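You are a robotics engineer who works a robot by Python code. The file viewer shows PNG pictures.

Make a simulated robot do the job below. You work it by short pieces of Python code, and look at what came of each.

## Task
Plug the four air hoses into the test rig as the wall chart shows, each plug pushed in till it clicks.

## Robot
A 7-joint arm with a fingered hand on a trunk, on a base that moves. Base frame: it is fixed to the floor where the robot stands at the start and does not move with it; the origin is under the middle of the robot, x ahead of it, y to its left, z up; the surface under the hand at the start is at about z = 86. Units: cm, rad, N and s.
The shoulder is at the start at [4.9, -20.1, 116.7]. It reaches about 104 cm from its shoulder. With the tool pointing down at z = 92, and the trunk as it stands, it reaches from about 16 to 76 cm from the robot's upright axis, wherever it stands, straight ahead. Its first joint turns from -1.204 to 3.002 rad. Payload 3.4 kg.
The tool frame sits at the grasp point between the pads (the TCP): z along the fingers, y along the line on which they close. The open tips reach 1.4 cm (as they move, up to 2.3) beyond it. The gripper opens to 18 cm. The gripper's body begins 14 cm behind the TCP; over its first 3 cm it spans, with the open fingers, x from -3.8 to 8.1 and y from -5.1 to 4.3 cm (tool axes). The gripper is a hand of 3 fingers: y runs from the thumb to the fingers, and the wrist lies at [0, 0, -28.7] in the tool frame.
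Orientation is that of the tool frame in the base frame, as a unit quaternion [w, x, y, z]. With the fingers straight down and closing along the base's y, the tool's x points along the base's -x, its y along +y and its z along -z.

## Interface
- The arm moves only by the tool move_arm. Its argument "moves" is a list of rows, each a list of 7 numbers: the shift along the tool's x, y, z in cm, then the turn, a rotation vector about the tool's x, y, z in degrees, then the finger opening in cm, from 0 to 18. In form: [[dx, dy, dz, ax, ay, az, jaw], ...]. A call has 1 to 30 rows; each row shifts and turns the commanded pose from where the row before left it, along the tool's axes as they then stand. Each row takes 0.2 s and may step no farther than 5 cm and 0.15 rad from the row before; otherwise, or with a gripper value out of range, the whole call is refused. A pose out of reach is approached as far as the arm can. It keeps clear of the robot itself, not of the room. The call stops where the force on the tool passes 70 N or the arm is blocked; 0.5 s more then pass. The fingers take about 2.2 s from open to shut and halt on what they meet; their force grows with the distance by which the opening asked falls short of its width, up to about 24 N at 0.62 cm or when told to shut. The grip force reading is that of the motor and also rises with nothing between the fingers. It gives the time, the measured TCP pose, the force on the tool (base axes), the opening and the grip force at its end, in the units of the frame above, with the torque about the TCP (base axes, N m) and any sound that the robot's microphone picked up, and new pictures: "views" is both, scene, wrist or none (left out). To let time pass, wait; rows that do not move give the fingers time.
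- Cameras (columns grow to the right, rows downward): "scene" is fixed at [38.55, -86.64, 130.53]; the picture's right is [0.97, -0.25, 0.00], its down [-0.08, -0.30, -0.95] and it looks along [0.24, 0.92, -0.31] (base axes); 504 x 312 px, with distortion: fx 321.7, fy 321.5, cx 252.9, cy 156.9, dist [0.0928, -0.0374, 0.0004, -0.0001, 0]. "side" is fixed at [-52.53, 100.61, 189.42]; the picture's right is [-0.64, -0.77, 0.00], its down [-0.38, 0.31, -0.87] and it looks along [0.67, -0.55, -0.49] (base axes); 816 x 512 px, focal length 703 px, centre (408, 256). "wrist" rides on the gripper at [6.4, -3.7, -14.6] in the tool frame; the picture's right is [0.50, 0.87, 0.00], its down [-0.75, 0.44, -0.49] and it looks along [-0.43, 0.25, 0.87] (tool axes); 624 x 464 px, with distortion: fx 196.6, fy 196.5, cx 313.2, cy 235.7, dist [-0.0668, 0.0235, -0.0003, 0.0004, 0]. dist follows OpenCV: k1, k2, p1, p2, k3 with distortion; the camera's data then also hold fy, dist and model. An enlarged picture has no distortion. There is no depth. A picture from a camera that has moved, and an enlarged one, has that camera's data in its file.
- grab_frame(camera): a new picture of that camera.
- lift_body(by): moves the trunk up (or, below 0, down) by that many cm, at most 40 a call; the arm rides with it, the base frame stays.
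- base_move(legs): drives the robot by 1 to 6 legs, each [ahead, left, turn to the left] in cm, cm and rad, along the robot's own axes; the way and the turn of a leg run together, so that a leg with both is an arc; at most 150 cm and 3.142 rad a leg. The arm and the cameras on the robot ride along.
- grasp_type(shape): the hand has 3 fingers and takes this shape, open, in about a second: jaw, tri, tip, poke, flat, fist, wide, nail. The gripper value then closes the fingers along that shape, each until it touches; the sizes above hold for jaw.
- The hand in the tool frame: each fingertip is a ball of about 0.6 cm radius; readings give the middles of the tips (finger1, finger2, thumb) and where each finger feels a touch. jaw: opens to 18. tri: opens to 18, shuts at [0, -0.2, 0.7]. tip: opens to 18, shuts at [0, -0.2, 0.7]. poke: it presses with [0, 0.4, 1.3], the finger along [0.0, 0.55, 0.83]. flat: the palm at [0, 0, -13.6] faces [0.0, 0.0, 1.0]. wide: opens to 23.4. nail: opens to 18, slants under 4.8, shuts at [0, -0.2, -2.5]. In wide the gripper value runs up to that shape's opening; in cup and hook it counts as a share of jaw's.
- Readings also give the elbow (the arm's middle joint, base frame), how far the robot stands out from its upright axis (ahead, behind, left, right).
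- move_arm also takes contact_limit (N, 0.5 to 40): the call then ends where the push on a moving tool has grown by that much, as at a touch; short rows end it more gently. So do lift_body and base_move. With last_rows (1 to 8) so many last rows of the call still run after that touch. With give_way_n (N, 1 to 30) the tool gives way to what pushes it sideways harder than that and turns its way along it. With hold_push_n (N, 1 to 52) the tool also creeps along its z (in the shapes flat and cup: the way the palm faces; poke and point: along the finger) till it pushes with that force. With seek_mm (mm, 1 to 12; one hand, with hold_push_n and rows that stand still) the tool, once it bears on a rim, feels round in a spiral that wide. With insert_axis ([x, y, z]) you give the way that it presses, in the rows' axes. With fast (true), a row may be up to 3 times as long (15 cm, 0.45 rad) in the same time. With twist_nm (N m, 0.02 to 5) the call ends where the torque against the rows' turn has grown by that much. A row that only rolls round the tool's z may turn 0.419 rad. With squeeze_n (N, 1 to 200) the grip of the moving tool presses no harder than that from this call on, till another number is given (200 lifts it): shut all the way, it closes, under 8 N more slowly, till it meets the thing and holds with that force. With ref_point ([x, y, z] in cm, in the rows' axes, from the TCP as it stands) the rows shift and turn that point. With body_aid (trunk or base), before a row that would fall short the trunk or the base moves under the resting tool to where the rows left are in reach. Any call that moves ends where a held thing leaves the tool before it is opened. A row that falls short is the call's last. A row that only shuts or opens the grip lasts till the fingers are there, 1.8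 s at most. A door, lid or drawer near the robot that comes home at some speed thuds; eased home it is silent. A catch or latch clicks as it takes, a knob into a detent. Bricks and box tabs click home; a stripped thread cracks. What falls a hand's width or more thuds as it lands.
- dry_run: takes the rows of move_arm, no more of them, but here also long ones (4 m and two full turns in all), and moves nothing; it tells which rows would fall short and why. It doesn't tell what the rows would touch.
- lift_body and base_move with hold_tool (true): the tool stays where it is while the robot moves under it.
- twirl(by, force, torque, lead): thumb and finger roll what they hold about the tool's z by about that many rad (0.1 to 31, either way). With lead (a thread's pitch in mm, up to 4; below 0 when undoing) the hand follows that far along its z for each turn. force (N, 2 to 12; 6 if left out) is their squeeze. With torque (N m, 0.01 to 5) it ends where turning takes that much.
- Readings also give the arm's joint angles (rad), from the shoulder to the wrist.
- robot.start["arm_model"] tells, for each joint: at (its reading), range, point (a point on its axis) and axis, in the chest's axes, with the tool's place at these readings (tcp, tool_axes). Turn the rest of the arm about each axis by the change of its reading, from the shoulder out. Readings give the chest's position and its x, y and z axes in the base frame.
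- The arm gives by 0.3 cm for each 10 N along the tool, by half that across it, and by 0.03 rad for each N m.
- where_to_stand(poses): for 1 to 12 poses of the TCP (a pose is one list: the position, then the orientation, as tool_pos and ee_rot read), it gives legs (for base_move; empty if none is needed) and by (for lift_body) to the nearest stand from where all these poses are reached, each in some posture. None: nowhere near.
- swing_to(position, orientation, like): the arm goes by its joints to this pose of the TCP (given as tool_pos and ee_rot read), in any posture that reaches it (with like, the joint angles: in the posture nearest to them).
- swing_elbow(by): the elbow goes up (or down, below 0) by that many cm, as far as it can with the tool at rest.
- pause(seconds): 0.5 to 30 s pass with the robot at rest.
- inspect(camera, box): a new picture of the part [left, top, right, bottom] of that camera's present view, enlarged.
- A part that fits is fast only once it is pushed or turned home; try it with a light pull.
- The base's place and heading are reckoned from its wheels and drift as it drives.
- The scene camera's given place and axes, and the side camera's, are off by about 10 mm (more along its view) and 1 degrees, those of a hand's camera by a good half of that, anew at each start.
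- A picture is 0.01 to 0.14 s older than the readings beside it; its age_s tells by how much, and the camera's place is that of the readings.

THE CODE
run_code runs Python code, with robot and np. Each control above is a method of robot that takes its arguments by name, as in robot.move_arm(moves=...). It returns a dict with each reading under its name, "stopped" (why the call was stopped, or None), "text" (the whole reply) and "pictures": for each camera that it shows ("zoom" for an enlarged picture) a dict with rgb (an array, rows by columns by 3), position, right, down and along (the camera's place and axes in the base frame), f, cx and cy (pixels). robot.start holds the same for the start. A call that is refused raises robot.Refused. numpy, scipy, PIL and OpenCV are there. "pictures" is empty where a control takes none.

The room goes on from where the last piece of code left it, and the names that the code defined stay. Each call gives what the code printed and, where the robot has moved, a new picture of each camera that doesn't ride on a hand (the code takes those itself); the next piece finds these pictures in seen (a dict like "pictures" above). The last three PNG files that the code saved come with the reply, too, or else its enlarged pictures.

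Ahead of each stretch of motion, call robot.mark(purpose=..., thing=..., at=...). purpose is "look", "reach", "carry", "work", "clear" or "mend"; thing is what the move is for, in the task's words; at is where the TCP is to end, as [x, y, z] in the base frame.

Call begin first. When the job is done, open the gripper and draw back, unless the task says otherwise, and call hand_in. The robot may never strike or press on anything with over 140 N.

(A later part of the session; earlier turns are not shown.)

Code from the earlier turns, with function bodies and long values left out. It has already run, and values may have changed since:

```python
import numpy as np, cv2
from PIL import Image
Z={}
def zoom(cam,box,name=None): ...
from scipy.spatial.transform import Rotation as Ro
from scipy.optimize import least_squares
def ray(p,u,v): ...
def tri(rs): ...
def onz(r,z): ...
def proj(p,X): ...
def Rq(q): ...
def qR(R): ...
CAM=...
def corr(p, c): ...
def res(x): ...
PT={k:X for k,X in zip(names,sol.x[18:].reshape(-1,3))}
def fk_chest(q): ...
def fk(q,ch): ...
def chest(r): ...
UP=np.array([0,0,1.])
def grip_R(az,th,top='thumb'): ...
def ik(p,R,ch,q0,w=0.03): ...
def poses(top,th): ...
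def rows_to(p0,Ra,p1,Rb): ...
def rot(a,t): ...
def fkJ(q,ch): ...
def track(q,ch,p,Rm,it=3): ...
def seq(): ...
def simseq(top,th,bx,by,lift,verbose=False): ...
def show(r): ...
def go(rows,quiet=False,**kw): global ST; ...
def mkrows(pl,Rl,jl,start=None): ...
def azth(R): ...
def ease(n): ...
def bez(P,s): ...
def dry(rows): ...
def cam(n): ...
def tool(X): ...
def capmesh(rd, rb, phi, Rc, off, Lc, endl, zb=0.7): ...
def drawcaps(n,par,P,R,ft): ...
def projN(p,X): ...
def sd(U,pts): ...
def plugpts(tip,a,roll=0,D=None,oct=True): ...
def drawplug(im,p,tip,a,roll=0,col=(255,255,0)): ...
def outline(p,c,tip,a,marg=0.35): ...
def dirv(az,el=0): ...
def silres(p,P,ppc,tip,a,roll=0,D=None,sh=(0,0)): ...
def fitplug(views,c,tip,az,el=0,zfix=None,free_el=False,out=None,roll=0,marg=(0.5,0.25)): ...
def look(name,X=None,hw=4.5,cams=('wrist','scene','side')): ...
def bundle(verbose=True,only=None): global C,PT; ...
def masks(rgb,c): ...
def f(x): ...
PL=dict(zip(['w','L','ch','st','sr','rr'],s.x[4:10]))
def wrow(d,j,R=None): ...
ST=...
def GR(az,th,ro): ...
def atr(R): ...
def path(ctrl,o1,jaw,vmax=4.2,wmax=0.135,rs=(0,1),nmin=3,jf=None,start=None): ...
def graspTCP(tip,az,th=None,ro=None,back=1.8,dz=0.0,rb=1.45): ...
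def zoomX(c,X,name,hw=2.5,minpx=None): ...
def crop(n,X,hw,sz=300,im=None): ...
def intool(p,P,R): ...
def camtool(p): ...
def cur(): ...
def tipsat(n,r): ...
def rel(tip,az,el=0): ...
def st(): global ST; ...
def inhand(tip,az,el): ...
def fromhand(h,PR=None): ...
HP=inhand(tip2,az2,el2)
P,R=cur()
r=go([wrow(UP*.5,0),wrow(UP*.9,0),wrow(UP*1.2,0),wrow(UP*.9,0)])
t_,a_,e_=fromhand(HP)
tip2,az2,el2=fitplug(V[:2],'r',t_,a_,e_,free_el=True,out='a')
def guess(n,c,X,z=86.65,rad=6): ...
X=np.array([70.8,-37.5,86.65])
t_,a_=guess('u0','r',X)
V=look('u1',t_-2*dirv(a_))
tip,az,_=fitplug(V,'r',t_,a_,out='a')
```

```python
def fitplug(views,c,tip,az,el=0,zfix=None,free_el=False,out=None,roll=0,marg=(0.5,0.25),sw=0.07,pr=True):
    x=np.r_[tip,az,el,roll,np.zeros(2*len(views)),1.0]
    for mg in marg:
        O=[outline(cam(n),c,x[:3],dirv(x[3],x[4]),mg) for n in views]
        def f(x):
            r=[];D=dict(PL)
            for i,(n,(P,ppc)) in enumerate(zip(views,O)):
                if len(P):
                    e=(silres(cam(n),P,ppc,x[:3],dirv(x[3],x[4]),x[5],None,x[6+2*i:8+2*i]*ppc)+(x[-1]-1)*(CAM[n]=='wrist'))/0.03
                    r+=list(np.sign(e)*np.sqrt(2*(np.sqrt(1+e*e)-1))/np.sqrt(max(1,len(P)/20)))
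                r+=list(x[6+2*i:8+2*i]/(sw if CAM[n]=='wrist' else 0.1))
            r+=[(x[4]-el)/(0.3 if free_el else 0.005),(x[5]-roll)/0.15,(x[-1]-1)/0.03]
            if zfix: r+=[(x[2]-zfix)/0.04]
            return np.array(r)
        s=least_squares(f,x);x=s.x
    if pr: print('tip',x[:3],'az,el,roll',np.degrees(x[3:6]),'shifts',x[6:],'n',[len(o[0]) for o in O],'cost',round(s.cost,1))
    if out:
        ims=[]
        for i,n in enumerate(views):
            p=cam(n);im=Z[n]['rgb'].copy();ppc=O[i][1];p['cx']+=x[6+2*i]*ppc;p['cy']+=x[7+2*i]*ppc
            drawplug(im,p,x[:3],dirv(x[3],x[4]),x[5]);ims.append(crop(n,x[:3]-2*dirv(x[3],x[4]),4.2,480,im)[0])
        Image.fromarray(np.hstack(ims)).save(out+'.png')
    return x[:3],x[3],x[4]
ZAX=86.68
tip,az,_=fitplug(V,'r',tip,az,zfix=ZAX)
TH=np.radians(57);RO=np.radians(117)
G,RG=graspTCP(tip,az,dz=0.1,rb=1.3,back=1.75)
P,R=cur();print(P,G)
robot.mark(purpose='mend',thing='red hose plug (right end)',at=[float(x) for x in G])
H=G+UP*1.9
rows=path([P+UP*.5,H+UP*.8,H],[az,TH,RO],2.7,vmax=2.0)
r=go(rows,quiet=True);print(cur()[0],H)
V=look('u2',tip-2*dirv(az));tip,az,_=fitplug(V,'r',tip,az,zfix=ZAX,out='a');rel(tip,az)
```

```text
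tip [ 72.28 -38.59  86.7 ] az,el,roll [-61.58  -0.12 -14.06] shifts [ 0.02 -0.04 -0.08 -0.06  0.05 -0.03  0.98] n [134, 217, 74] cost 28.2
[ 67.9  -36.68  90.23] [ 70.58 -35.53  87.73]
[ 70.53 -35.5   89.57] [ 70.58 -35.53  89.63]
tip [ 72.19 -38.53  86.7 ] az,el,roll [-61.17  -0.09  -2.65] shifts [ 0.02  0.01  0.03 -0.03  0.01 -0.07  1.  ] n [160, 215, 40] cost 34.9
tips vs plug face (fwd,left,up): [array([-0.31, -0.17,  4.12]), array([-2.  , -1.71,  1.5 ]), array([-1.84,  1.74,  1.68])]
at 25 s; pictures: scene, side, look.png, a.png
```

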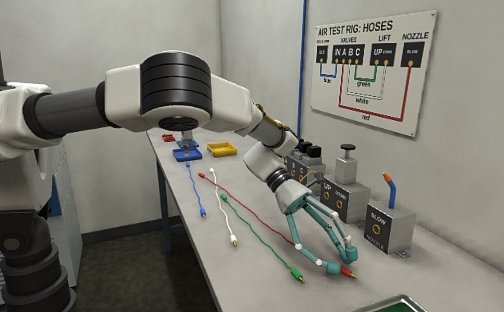

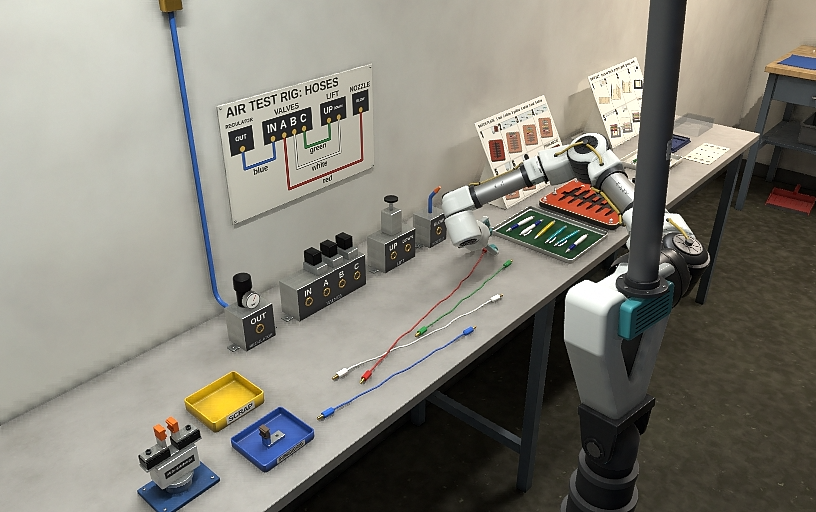

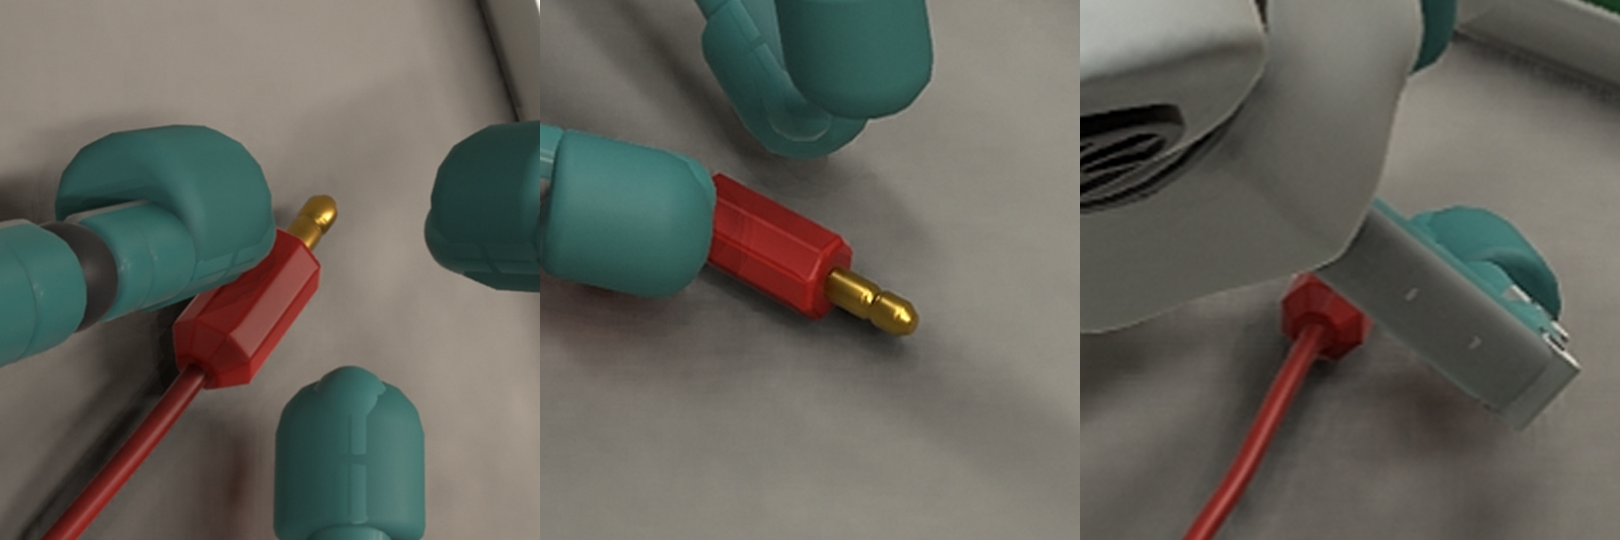

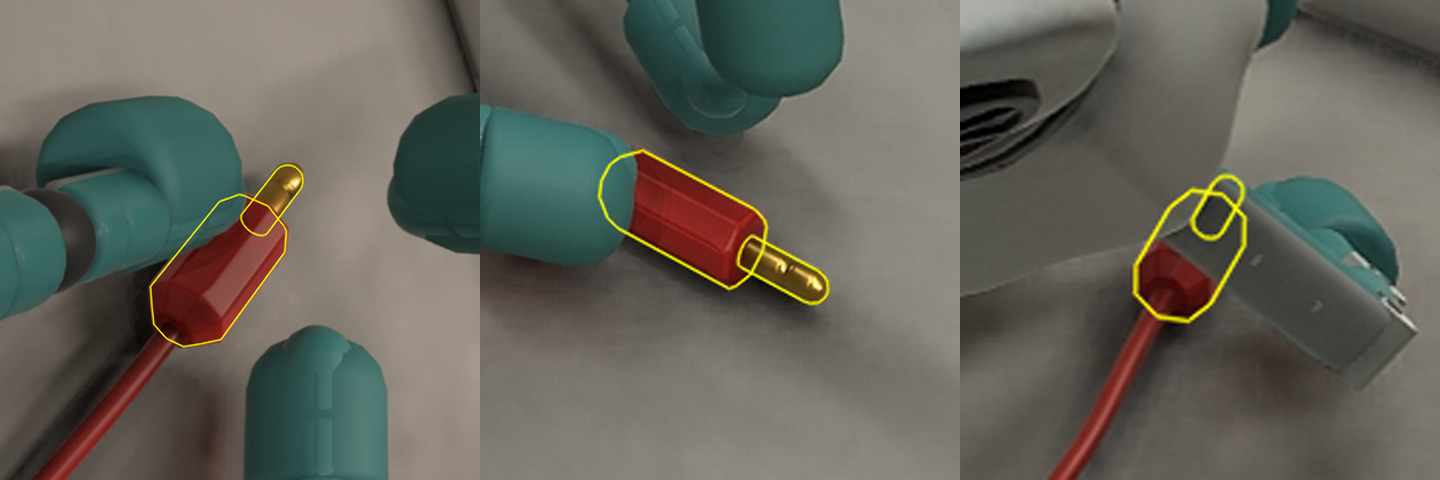

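```python
G,RG=graspTCP(tip,az,dz=0.08,rb=1.3,back=1.75)
rows=list(path([G],[az,TH,RO],2.7,vmax=0.8,rs=(0,.6)))
rows+=[wrow(-UP*.2,2.1,RG),wrow(-UP*.08,2.1,RG),wrow([0,0,0],2.1,RG)]
r=go(rows);print(cur()[0],G);rel(tip,az)
```

```text
time_s: 26.7
tool_pos: [70.38, -35.48, 87.75]
ee_rot: [0.332, 0.839, -0.259, 0.345]
contact_force: [0.5, -0.7, 8.0]
torque: [-0.05, 0.01, 0.03]
finger_gap: 1.79
finger_force: 0.0
fingertips: [[1.7, 0.88, 0.84], [-1.2, 0.95, 0.72], [-0.01, -1.54, 0.73]]
touch: [-, [-2.31, 1.13, 0.7], [-0.35, -1.79, 1.4]]
joint angles: [1.929, 0.494, -2.232, 1.475, -2.183, 1.548, 0.113]
elbow: [39.12, -36.35, 123.84]
joints allow a turn about the tool's z of: [3.316, -3.142]
[ 70.36 -35.46  87.76] [ 70.47 -35.48  87.71]
tips vs plug face (fwd,left,up): [array([-0.32, -0.13,  2.21]), array([-1.79, -1.5 ,  0.12]), array([-1.83,  1.25,  0.07])]
touch: [None, array([-2.3 , -2.17, -0.63]), array([-1.49,  1.33, -0.64])]
at 27 s; pictures: scene, side
```

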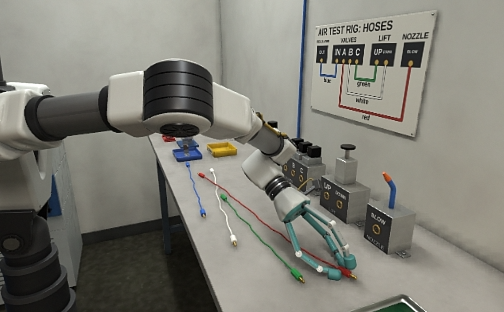

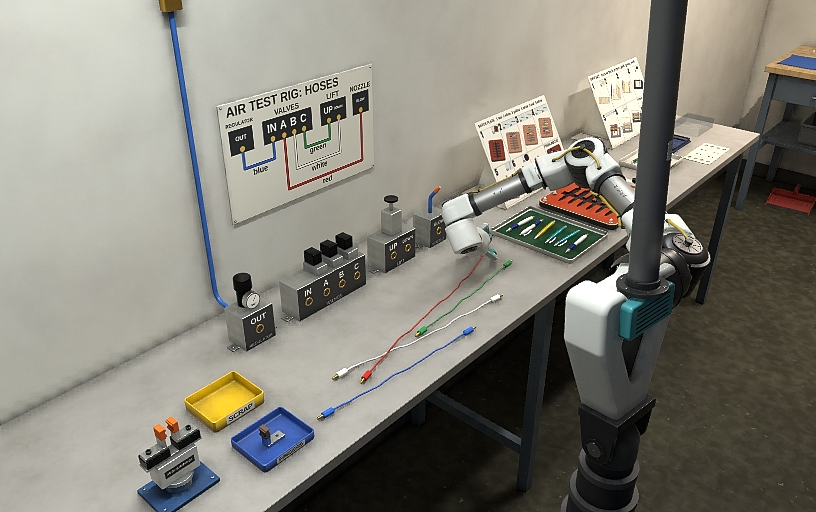

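```python
r=go([wrow(UP*.08,0),wrow([0,0,0],0),wrow([0,0,0],0),wrow([0,0,0],0),wrow([0,0,0],0)],squeeze_n=6)
rel(tip,az);st();rel(tip,az)
V=look('u3',tip-2*dirv(az))
tip2,az2,el2=fitplug(V[:2],'r',tip,az,free_el=True,out='a')
```

```text
time_s: 28.0
tool_pos: [70.7, -35.43, 87.61]
ee_rot: [0.332, 0.839, -0.259, 0.346]
contact_force: [1.0, 1.1, 2.6]
mean force: [0.3, 0.79, 3.99]
torque: [-0.03, -0.02, -0.01]
finger_gap: 0.91
finger_force: 5.7
fingertips: [[0.64, 0.35, 0.68], [-0.9, 0.8, 0.74], [-0.02, -1.12, 0.69]]
touch: [[0.42, 0.3, 1.11], [-0.76, 0.47, 0.72], [-0.21, -0.75, 0.75]]
joint angles: [1.929, 0.494, -2.232, 1.477, -2.183, 1.546, 0.112]
elbow: [39.15, -36.1, 123.99]
joints allow a turn about the tool's z of: [3.316, -3.142]
tips vs plug face (fwd,left,up): [array([-1.06,  0.08,  1.04]), array([-1.64, -1.01,  0.02]), array([-1.73,  1.1 , -0.02])]
touch: [array([-0.82,  0.03,  0.62]), array([-1.67, -0.65,  0.01]), array([-1.68,  0.68, -0.05])]
28.5 gap 0.91 F 6.4 [[0.64, 0.35, 0.68], [-0.9, 0.8, 0.74], [-0.02, -1.12, 0.69]] [[0.35, 0.31, 1.1], [-0.86, 0.48, 0.72], [-0.19, -0.8, 0.63]] [0.29, 0.69, 2.81]
tips vs plug face (fwd,left,up): [array([-1.06,  0.07,  1.04]), array([-1.64, -1.02,  0.02]), array([-1.73,  1.09, -0.01])]
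touch: [array([-0.86, -0.02,  0.58]), array([-1.72, -0.72, -0.06]), array([-1.79,  0.73,  0.01])]
tip [ 72.24 -38.58  86.62] az,el,roll [-61.67   0.91   0.72] shifts [ 0.01 -0.02 -0.04  0.    1.03] n [92, 144] cost 11.3
at 29 s; pictures: scene, side, look.png, a.png
```

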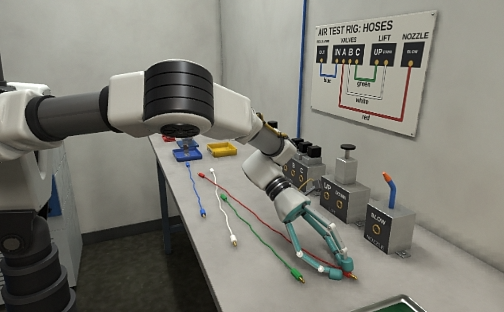

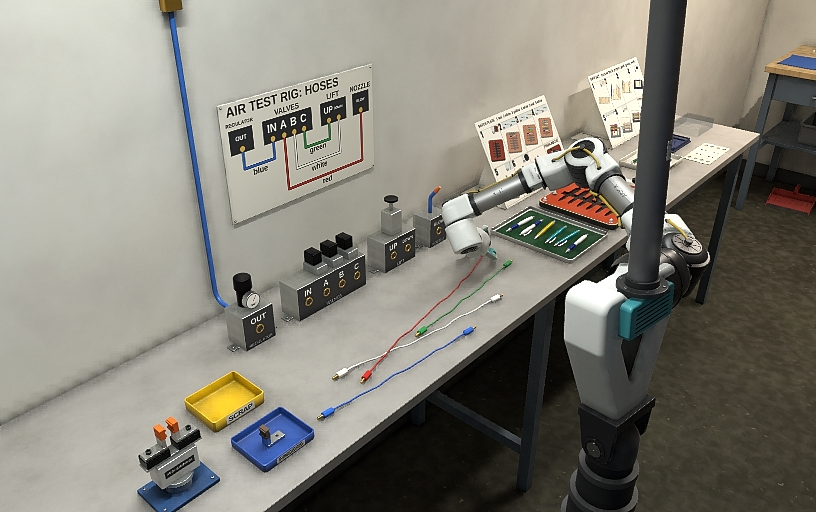

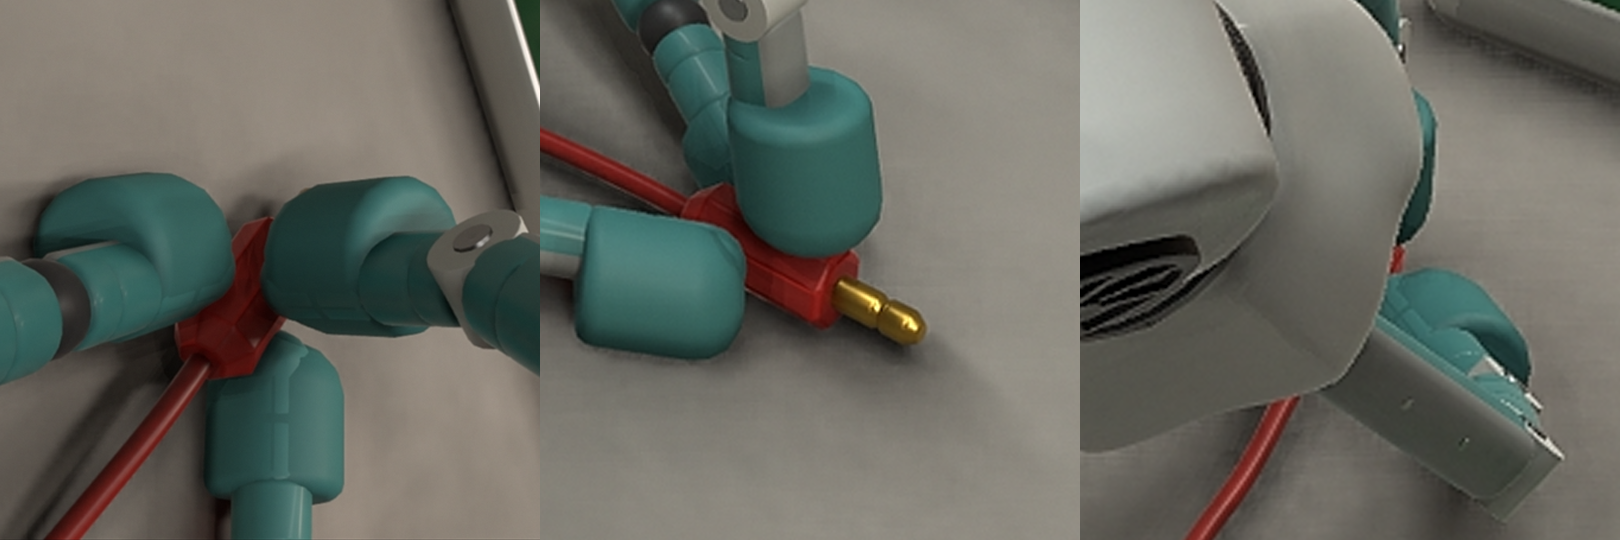

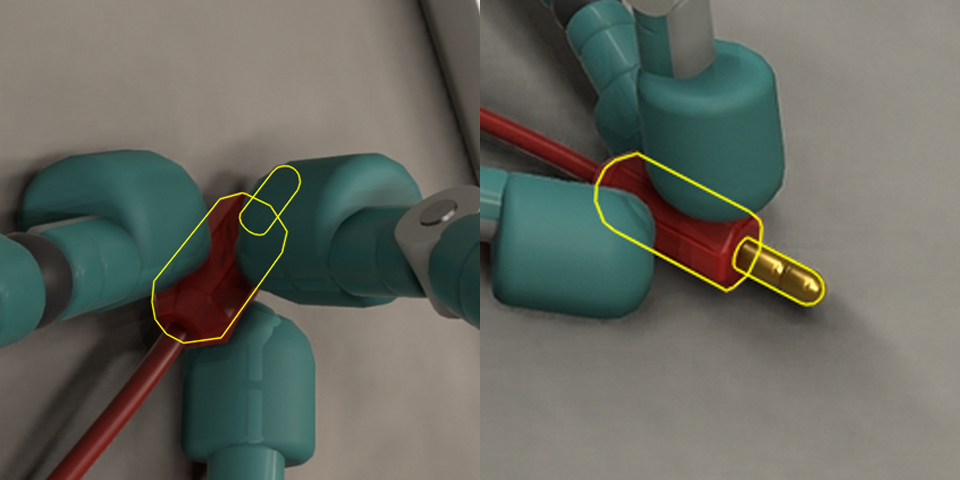

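```python
HP=inhand(tip2,az2,el2);print(HP)
P,R=cur()
robot.mark(purpose='carry',thing='red hose plug to BLOW',at=[float(x) for x in P+UP*2.5])
r=go([wrow(UP*.4,0),wrow(UP*.7,0),wrow(UP*.9,0),wrow(UP*.7,0)])
t_,a_,e_=fromhand(HP);V=look('u4',t_-2*dirv(a_))
tip2,az2,el2=fitplug(V[:2],'r',t_,a_,e_,free_el=True,out='a');print(inhand(tip2,az2,el2));rel(tip2,az2,el2)
```

```text
(array([1.04, 0.62, 3.51]), array([0.49, 0.26, 0.83]))
time_s: 29.8
tool_pos: [70.5, -35.51, 90.23]
ee_rot: [0.331, 0.84, -0.258, 0.344]
contact_force: [-0.1, -0.7, 0.2]
torque: [-0.01, 0.01, -0.03]
finger_gap: 0.9
finger_force: 4.5
fingertips: [[0.65, 0.3, 0.7], [-0.99, 0.82, 0.69], [-0.09, -1.19, 0.71]]
touch: [[0.19, 0.09, 0.94], [-0.79, 0.4, 0.72], [-0.13, -0.76, 0.69]]
joint angles: [1.974, 0.51, -2.222, 1.499, -2.162, 1.567, 0.08]
elbow: [38.69, -36.84, 125.74]
joints allow a turn about the tool's z of: [3.316, -3.142]
tip [ 72.05 -38.68  89.09] az,el,roll [-61.5   -1.82   5.61] shifts [ 0.    0.01  0.01 -0.02  1.04] n [86, 167] cost 22.6
(array([0.89, 0.54, 3.66]), array([0.46, 0.24, 0.86]))
tips vs plug face (fwd,left,up): [array([-1.19,  0.08,  1.25]), array([-1.82, -1.13,  0.2 ]), array([-1.88,  1.07,  0.1 ])]
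touch: [array([-1.24,  0.06,  0.69]), array([-1.8 , -0.67,  0.17]), array([-1.81,  0.67,  0.25])]
at 30 s; pictures: scene, side, look.png, a.png
```

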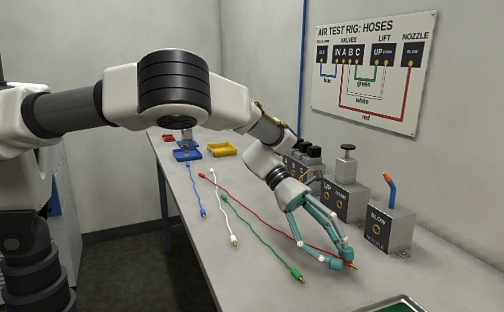

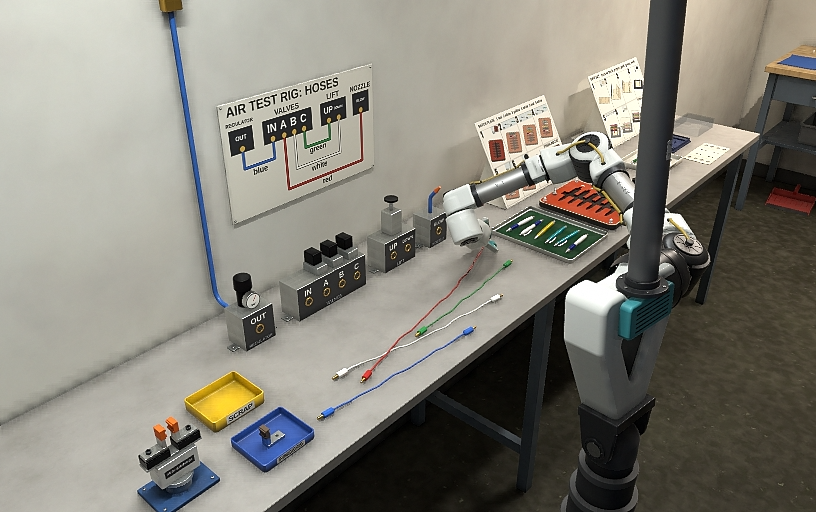

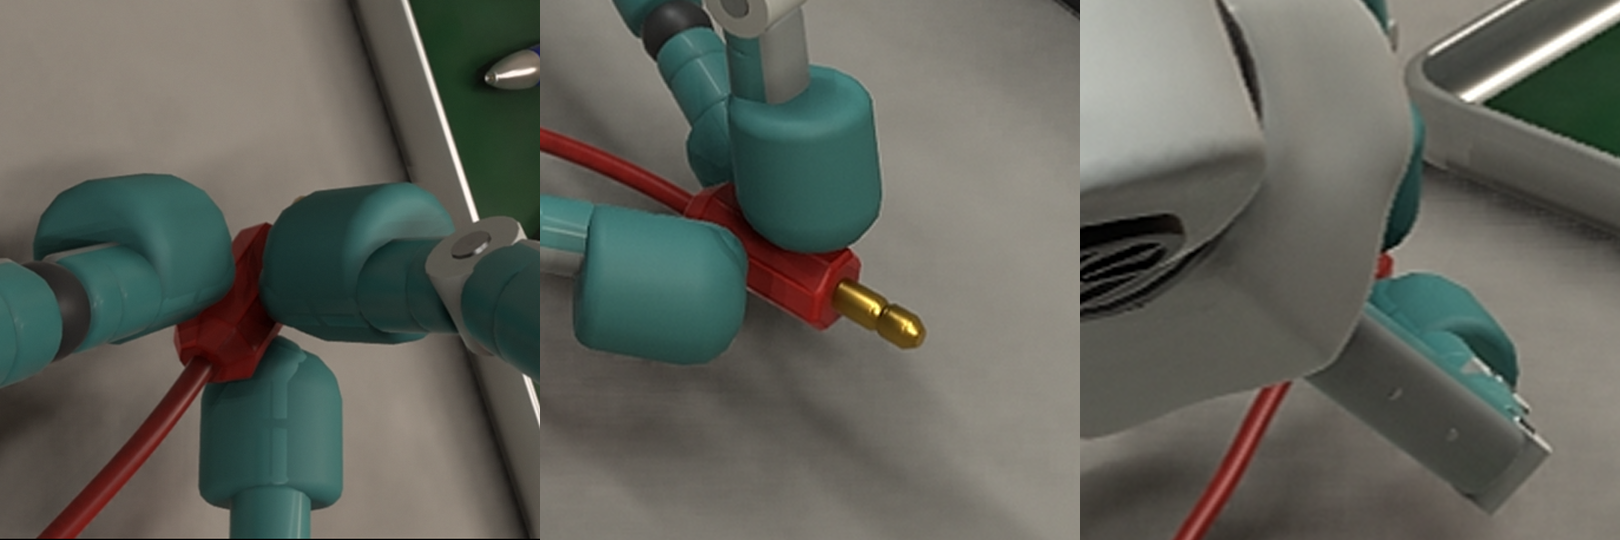

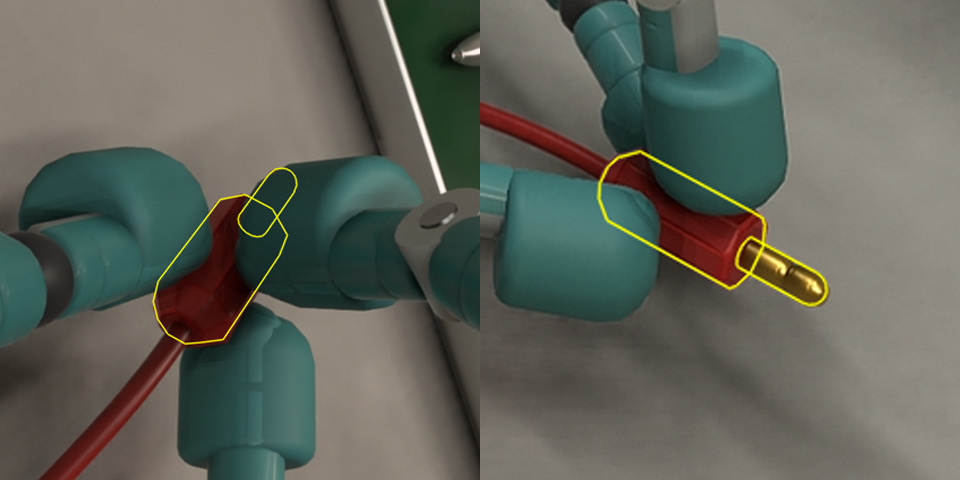

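```python
HP=inhand(tip2,az2,el2)
d=PT['OUT']-PT['BLOW'];AZ=np.arctan2(-d[0],d[1]);NA=dirv(AZ);NS=np.cross(UP,NA);print(np.degrees(AZ))
def align(h,X,Rn):
    a=Rn.apply(h[1]);v=np.cross(a,NA);R=Ro.from_rotvec(v/np.linalg.norm(v)*np.arcsin(np.linalg.norm(v)))*Rn
    return X-R.apply(h[0]),R
def carry_rows(port,gap=1.5,h=1.5,back=4,mid=None):
    T,RT=align(HP,PT[port]-NA*gap,GR(AZ,TH,RO));P,R=cur()
    ctrl=[P+UP*h]+(mid or [])+[T-NA*back+UP*h*.3,T]
    return path(ctrl,atr(RT),0,vmax=3.2,wmax=0.12,rs=(0,.92)),T,RT
rows,T,RT=carry_rows('BLOW');print(len(rows),T,np.degrees(atr(RT)))
print(robot.dry_run(moves=[[float(x) for x in w] for w in rows])['text'])
robot.mark(purpose='carry',thing='red hose plug to BLOW',at=[float(x) for x in T])
r=go(rows)
t_,a_,e_=fromhand(HP);V=look('u5',t_-.5*dirv(a_))
tip2,az2,el2=fitplug(V,'r',t_,a_,e_,free_el=True,out='a');print(inhand(tip2,az2,el2));rel(tip2,az2,el2)
```

```text
7.881211510111178
15 [ 78.04 -29.16  91.48] [  8.32  58.93 117.01]
every row is in reach
fingertips at the last pose, as now bent (base frame): [[79.2, -29.0, 91.7], [78.7, -30.3, 90.7], [78.4, -28.1, 90.7]]
time_s: 33.5
tool_pos: [78.25, -29.3, 91.43]
ee_rot: [0.08, 0.83, 0.266, 0.484]
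contact_force: [-0.3, -0.3, 0.1]
torque: [0.0, -0.07, -0.03]
finger_gap: 0.91
finger_force: 4.4
fingertips: [[0.65, 0.3, 0.7], [-0.99, 0.82, 0.69], [-0.09, -1.19, 0.71]]
touch: [[0.23, 0.13, 0.9], [-0.75, 0.44, 0.69], [-0.17, -0.87, 0.75]]
joint angles: [1.962, 1.009, -2.108, 1.67, -2.386, 0.482, -0.913]
elbow: [27.2, -50.96, 121.89]
joints allow a turn about the tool's z of: [5.76, -2.618]
tip [ 82.03 -28.82  90.55] az,el,roll [  9.77   5.55 -19.53] shifts [ 0.08 -0.08  0.05  0.02  0.08  0.18  0.98] n [101, 77, 63] cost 116.3
(array([1.1 , 0.58, 3.71]), array([0.54, 0.25, 0.8 ]))
tips vs plug face (fwd,left,up): [array([-1.21,  0.11,  1.38]), array([-1.98, -1.09,  0.41]), array([-1.98,  1.11,  0.3 ])]
touch: [array([-1.32,  0.07,  0.9 ]), array([-1.94, -0.64,  0.44]), array([-1.91,  0.79,  0.33])]
at 34 s; pictures: scene, side, look.png, a.png
```

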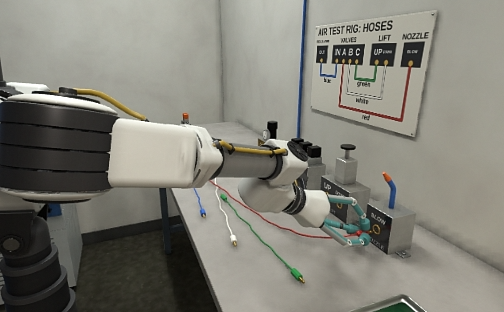

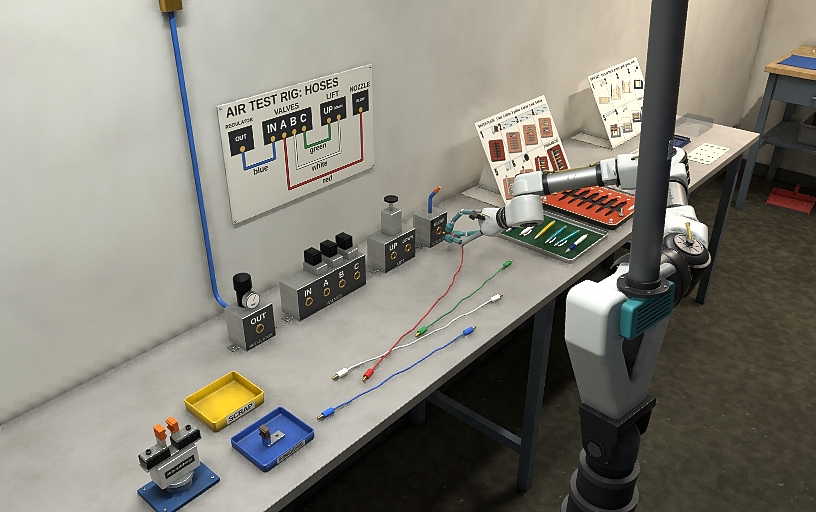

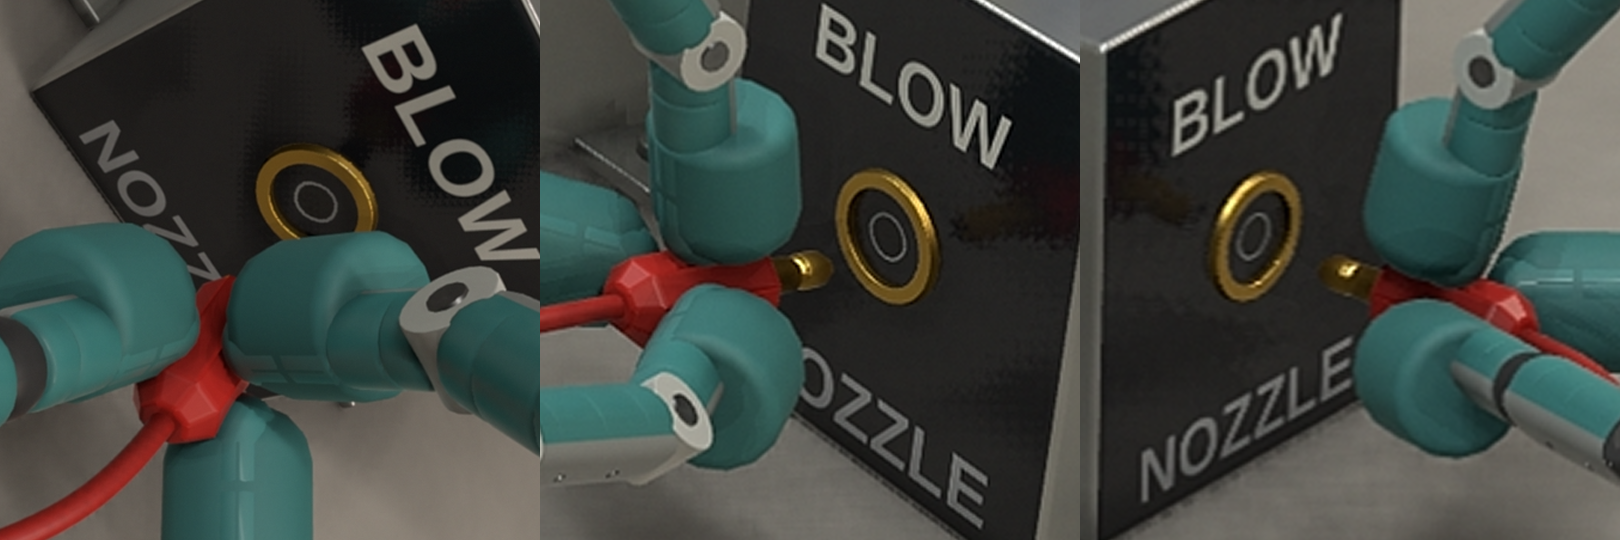

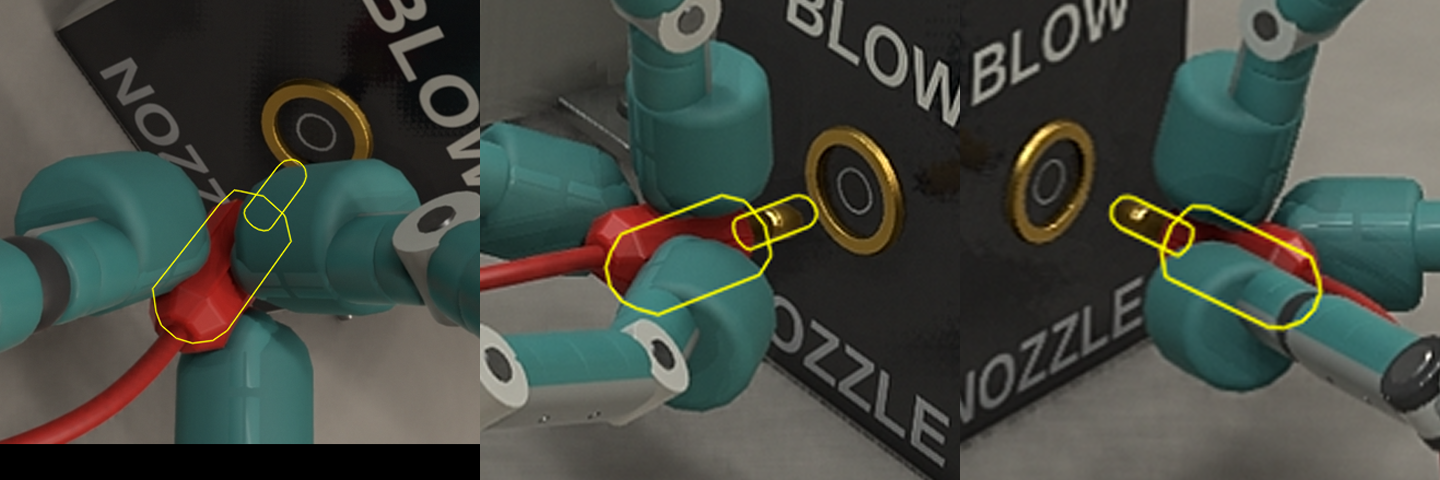

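```python
CR={}
def big(V,X,hw=3.2,sz=620,out='look',gain=0.62,draw=None):
    ims=[]
    for i,n in enumerate(V):
        im,u,k=crop(n,X,hw,sz);CR[n]=(u,k,sz,i)
        im=(255*(im/255.)**gain).astype(np.uint8)
        if draw is not None:
            p=cam(n);p['f']*=k;p['cx']=(p['cx']-u[0])*k+sz/2;p['cy']=(p['cy']-u[1])*k+sz/2;draw(im,p,n)
        ims.append(im)
    Image.fromarray(np.hstack(ims)).save(out+'.png')
def pix(n,x,y):
    u,k,sz,i=CR[n];return (x-i*sz-sz/2)/k+u[0],(y-sz/2)/k+u[1]
big(V,t_-1.3*dirv(a_),hw=3.6)
```

```text
at 34 s; pictures: look.png
```

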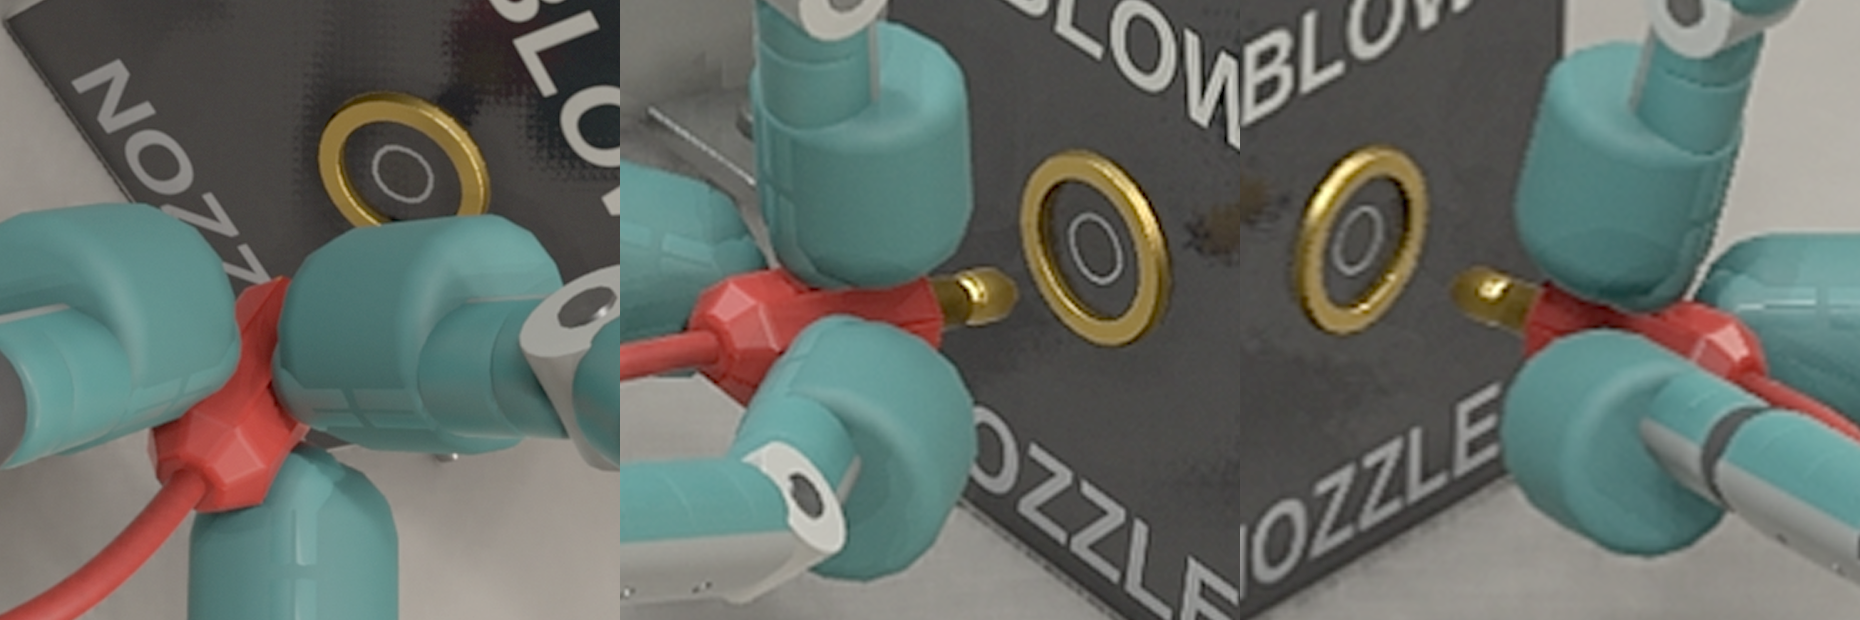

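```python
def measure(V,port,hole,ball,rear,t0,a0,e0):
    """clicks in the crops of big(); every view is anchored on the hole"""
    H0=PT[port];hs={n:np.array(pix(n,*c)) for n,c in zip(V,hole) if c}
    if len(hs)>1: H0=tri([ray(cam(n),*u) for n,u in hs.items()])[0]
    sh={n:(hs[n]-proj(cam(n),H0) if n in hs else np.zeros(2)) for n in V}
    ppc={n:Z[n]['f']/((H0-Z[n]['position'])@Z[n]['along']) for n in V}
    def f(x):
        a=dirv(x[3],x[4]);r=[]
        for L,dd,s in((ball,PL['sr'],.03),(rear,PL['st']+PL['L']+PL['ch'],.06)):
            for n,c in zip(V,L):
                if c: r+=list((proj(cam(n),x[:3]-a*dd)+sh[n]-pix(n,*c))/ppc[n]/s)
        return np.r_[r,(x[:3]-t0)/0.5,(x[3]-a0)/.15,(x[4]-e0)/.15]
    s=least_squares(f,np.r_[t0,a0,e0]);x=s.x;d=x[:3]-H0
    print('hole',H0,'vs',PT[port],'view shifts',[(sh[n]/ppc[n]).round(2) for n in V],'cost',round(s.cost,1))
    print('tip - hole (fwd,left,up)',np.array([d@NA,d@NS,d[2]]),'yaw,pitch',np.degrees([x[3]-AZ,x[4]]))
    def dr(im,p,n):
        k=CR[n][1];p['cx']+=sh[n][0]*k;p['cy']+=sh[n][1]*k;drawplug(im,p,x[:3],dirv(x[3],x[4]))
    big(V,t0-1.3*dirv(a0),hw=3.6,out='a',draw=dr)
    return H0,x[:3],x[3],x[4]
H0,tip2,az2,el2=measure(V,'BLOW',[(402,174),(1096,248),(1358,241)],[None,(993,294),(1478,296)],[(190,484),(712,350),None],t_,a_,e_)
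print(inhand(tip2,az2,el2),HP)
```

```text
hole [ 83.2  -28.53  90.49] vs [ 83.16 -28.49  90.48] view shifts [array([0.04, 0.06]), array([-0.03, -0.02]), array([-0.06,  0.03])] cost 2.6
tip - hole (fwd,left,up) [-1.4  -0.16 -0.17] yaw,pitch [-0.65 -1.98]
(array([0.82, 0.47, 3.66]), array([0.43, 0.24, 0.87])) (array([0.89, 0.54, 3.66]), array([0.46, 0.24, 0.86]))
at 34 s; pictures: a.png
```

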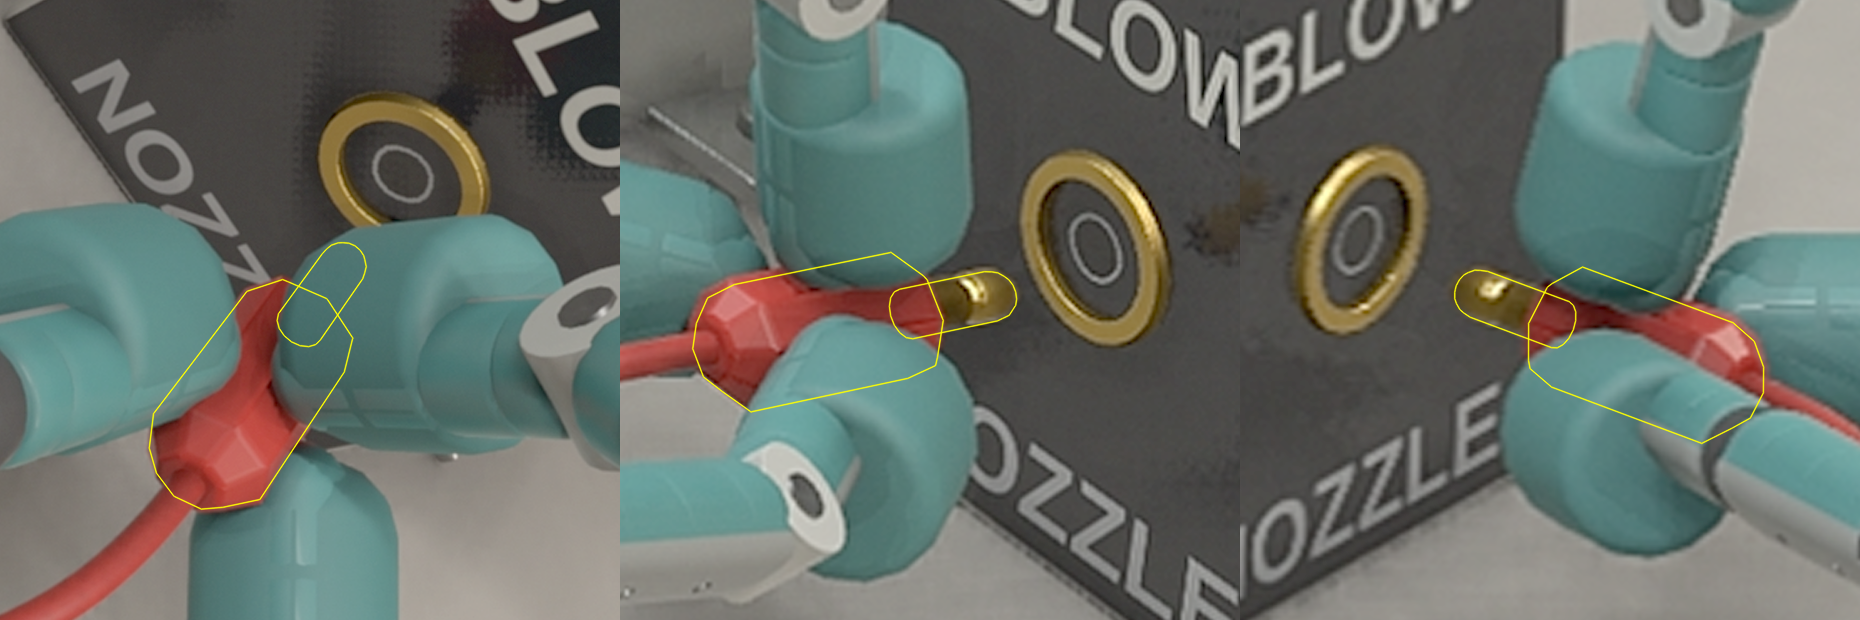

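```python
HP=inhand(tip2,az2,el2)
def ins_rows(H0,depth,first=0.45,step=0.3):
    P,R=cur();T,RT=align(HP,H0-NA*first,R)
    rv=(R.inv()*RT).as_rotvec();pl=[P+(T-P)*.5,T];Rl=[R*Ro.from_rotvec(rv*.5),RT]
    n=int(np.ceil((depth+first)/step))
    for i in range(1,n+1): pl.append(T+NA*(depth+first)*i/n);Rl.append(RT)
    return mkrows(pl,Rl,[0]*len(pl),start=(P,R)),pl[-1]
def where(H0):
    t,a,e=fromhand(HP);d=t-H0;F=np.array(ST['contact_force']);print('stem tip by the hand (fwd,left,up)',np.array([d@NA,d@NS,d[2]]),'force',np.array([F@NA,F@NS,F[2]]))
rows,T=ins_rows(H0,1.5)
robot.mark(purpose='work',thing='push red plug into BLOW',at=[float(x) for x in T])
r=go(rows,contact_limit=3);where(H0)
V=look('u6',H0-2*NA);big(V,H0-1.8*NA,hw=3.6)
```

```text
time_s: 35.7
tool_pos: [80.3, -28.84, 91.44]
ee_rot: [0.08, 0.82, 0.267, 0.5]
contact_force: [1.3, -0.5, -0.2]
torque: [0.02, -0.05, 0.02]
finger_gap: 0.87
finger_force: 5.0
fingertips: [[0.5, 0.28, 0.71], [-1.02, 0.68, 0.72], [-0.09, -1.19, 0.71]]
touch: [[0.12, 0.07, 0.88], [-0.88, 0.38, 0.68], [-0.26, -0.77, 0.74]]
joint angles: [1.915, 0.981, -2.066, 1.62, -2.438, 0.454, -0.885]
elbow: [28.48, -50.39, 121.17]
joints allow a turn about the tool's z of: [5.76, -2.793]
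stopped in row 8: the force on the tool changed by as much as was asked; the commanded pose now lies on the row's line, as far along as the tool got
stem tip by the hand (fwd,left,up) [0.72 0.18 0.23] force [ 1.22 -0.67 -0.2 ]
at 36 s; pictures: scene, side, look.png
```

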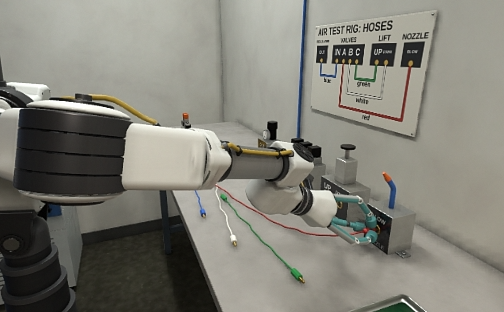

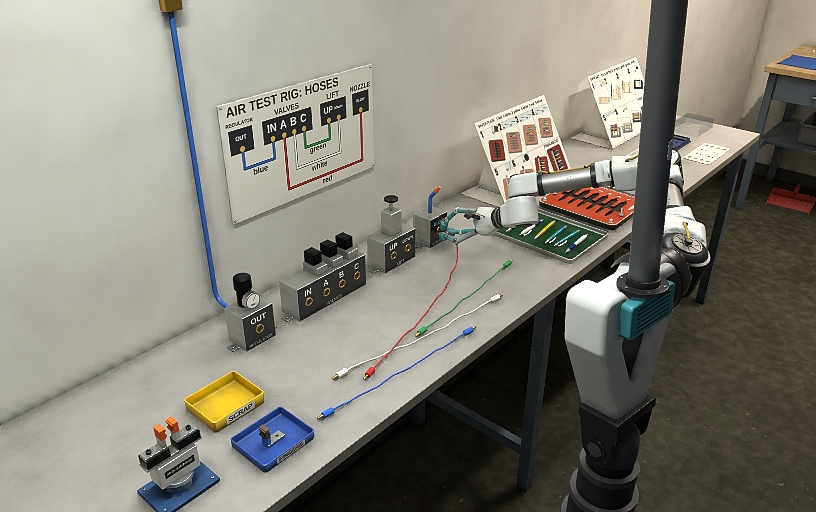

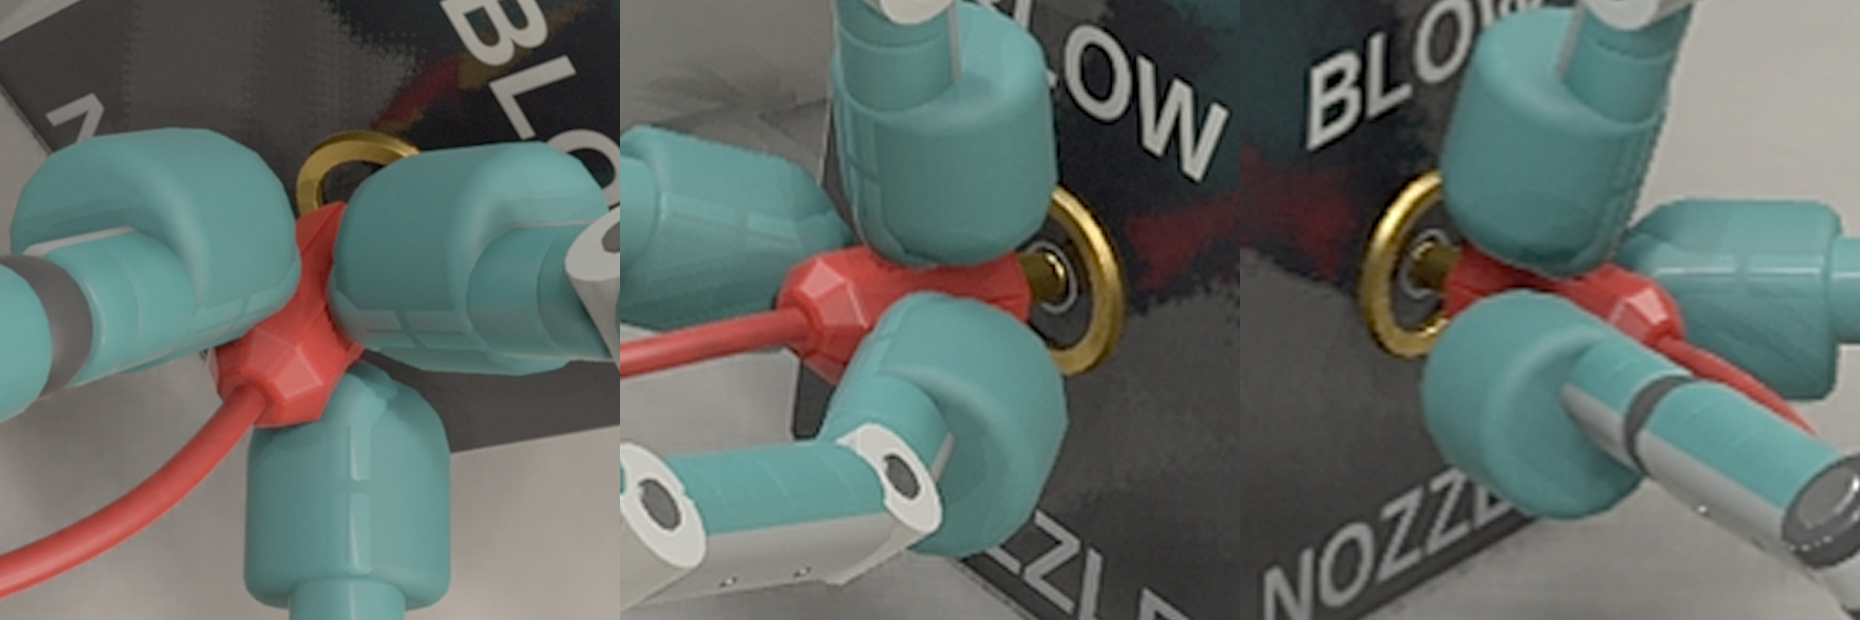

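```python
P,R=cur()
rows=[wrow(NA*.1-UP*.08-NS*.06,0,R),wrow(NA*.1,0,R)]+[wrow(NA*.18,0,R)]*6
r=go(rows,contact_limit=12,squeeze_n=12);where(H0)
V=look('u7',H0-2*NA);big(V,H0-1.8*NA,hw=3.6)
```

```text
time_s: 38.1
tool_pos: [80.9, -28.8, 91.6]
ee_rot: [0.08, 0.82, 0.267, 0.5]
contact_force: [-3.8, -0.6, 1.5]
torque: [-0.04, 0.0, -0.03]
finger_gap: 0.94
finger_force: 11.6
fingertips: [[0.28, 0.18, 0.57], [-1.02, 0.68, 0.72], [0.02, -1.09, 0.73]]
touch: [[-0.1, 0.01, 0.93], [-0.95, 0.44, 0.71], [-0.26, -0.82, 0.78]]
joint angles: [1.911, 0.963, -2.068, 1.592, -2.417, 0.442, -0.897]
elbow: [28.76, -49.65, 120.99]
joints allow a turn about the tool's z of: [5.76, -2.793]
stopped in row 8: the force on the tool changed by as much as was asked; the commanded pose now lies on the row's line, as far along as the tool got
stem tip by the hand (fwd,left,up) [ 1.31 -0.01  0.17] force [-3.85 -0.07  1.5 ]
at 38 s; pictures: scene, side, look.png
```

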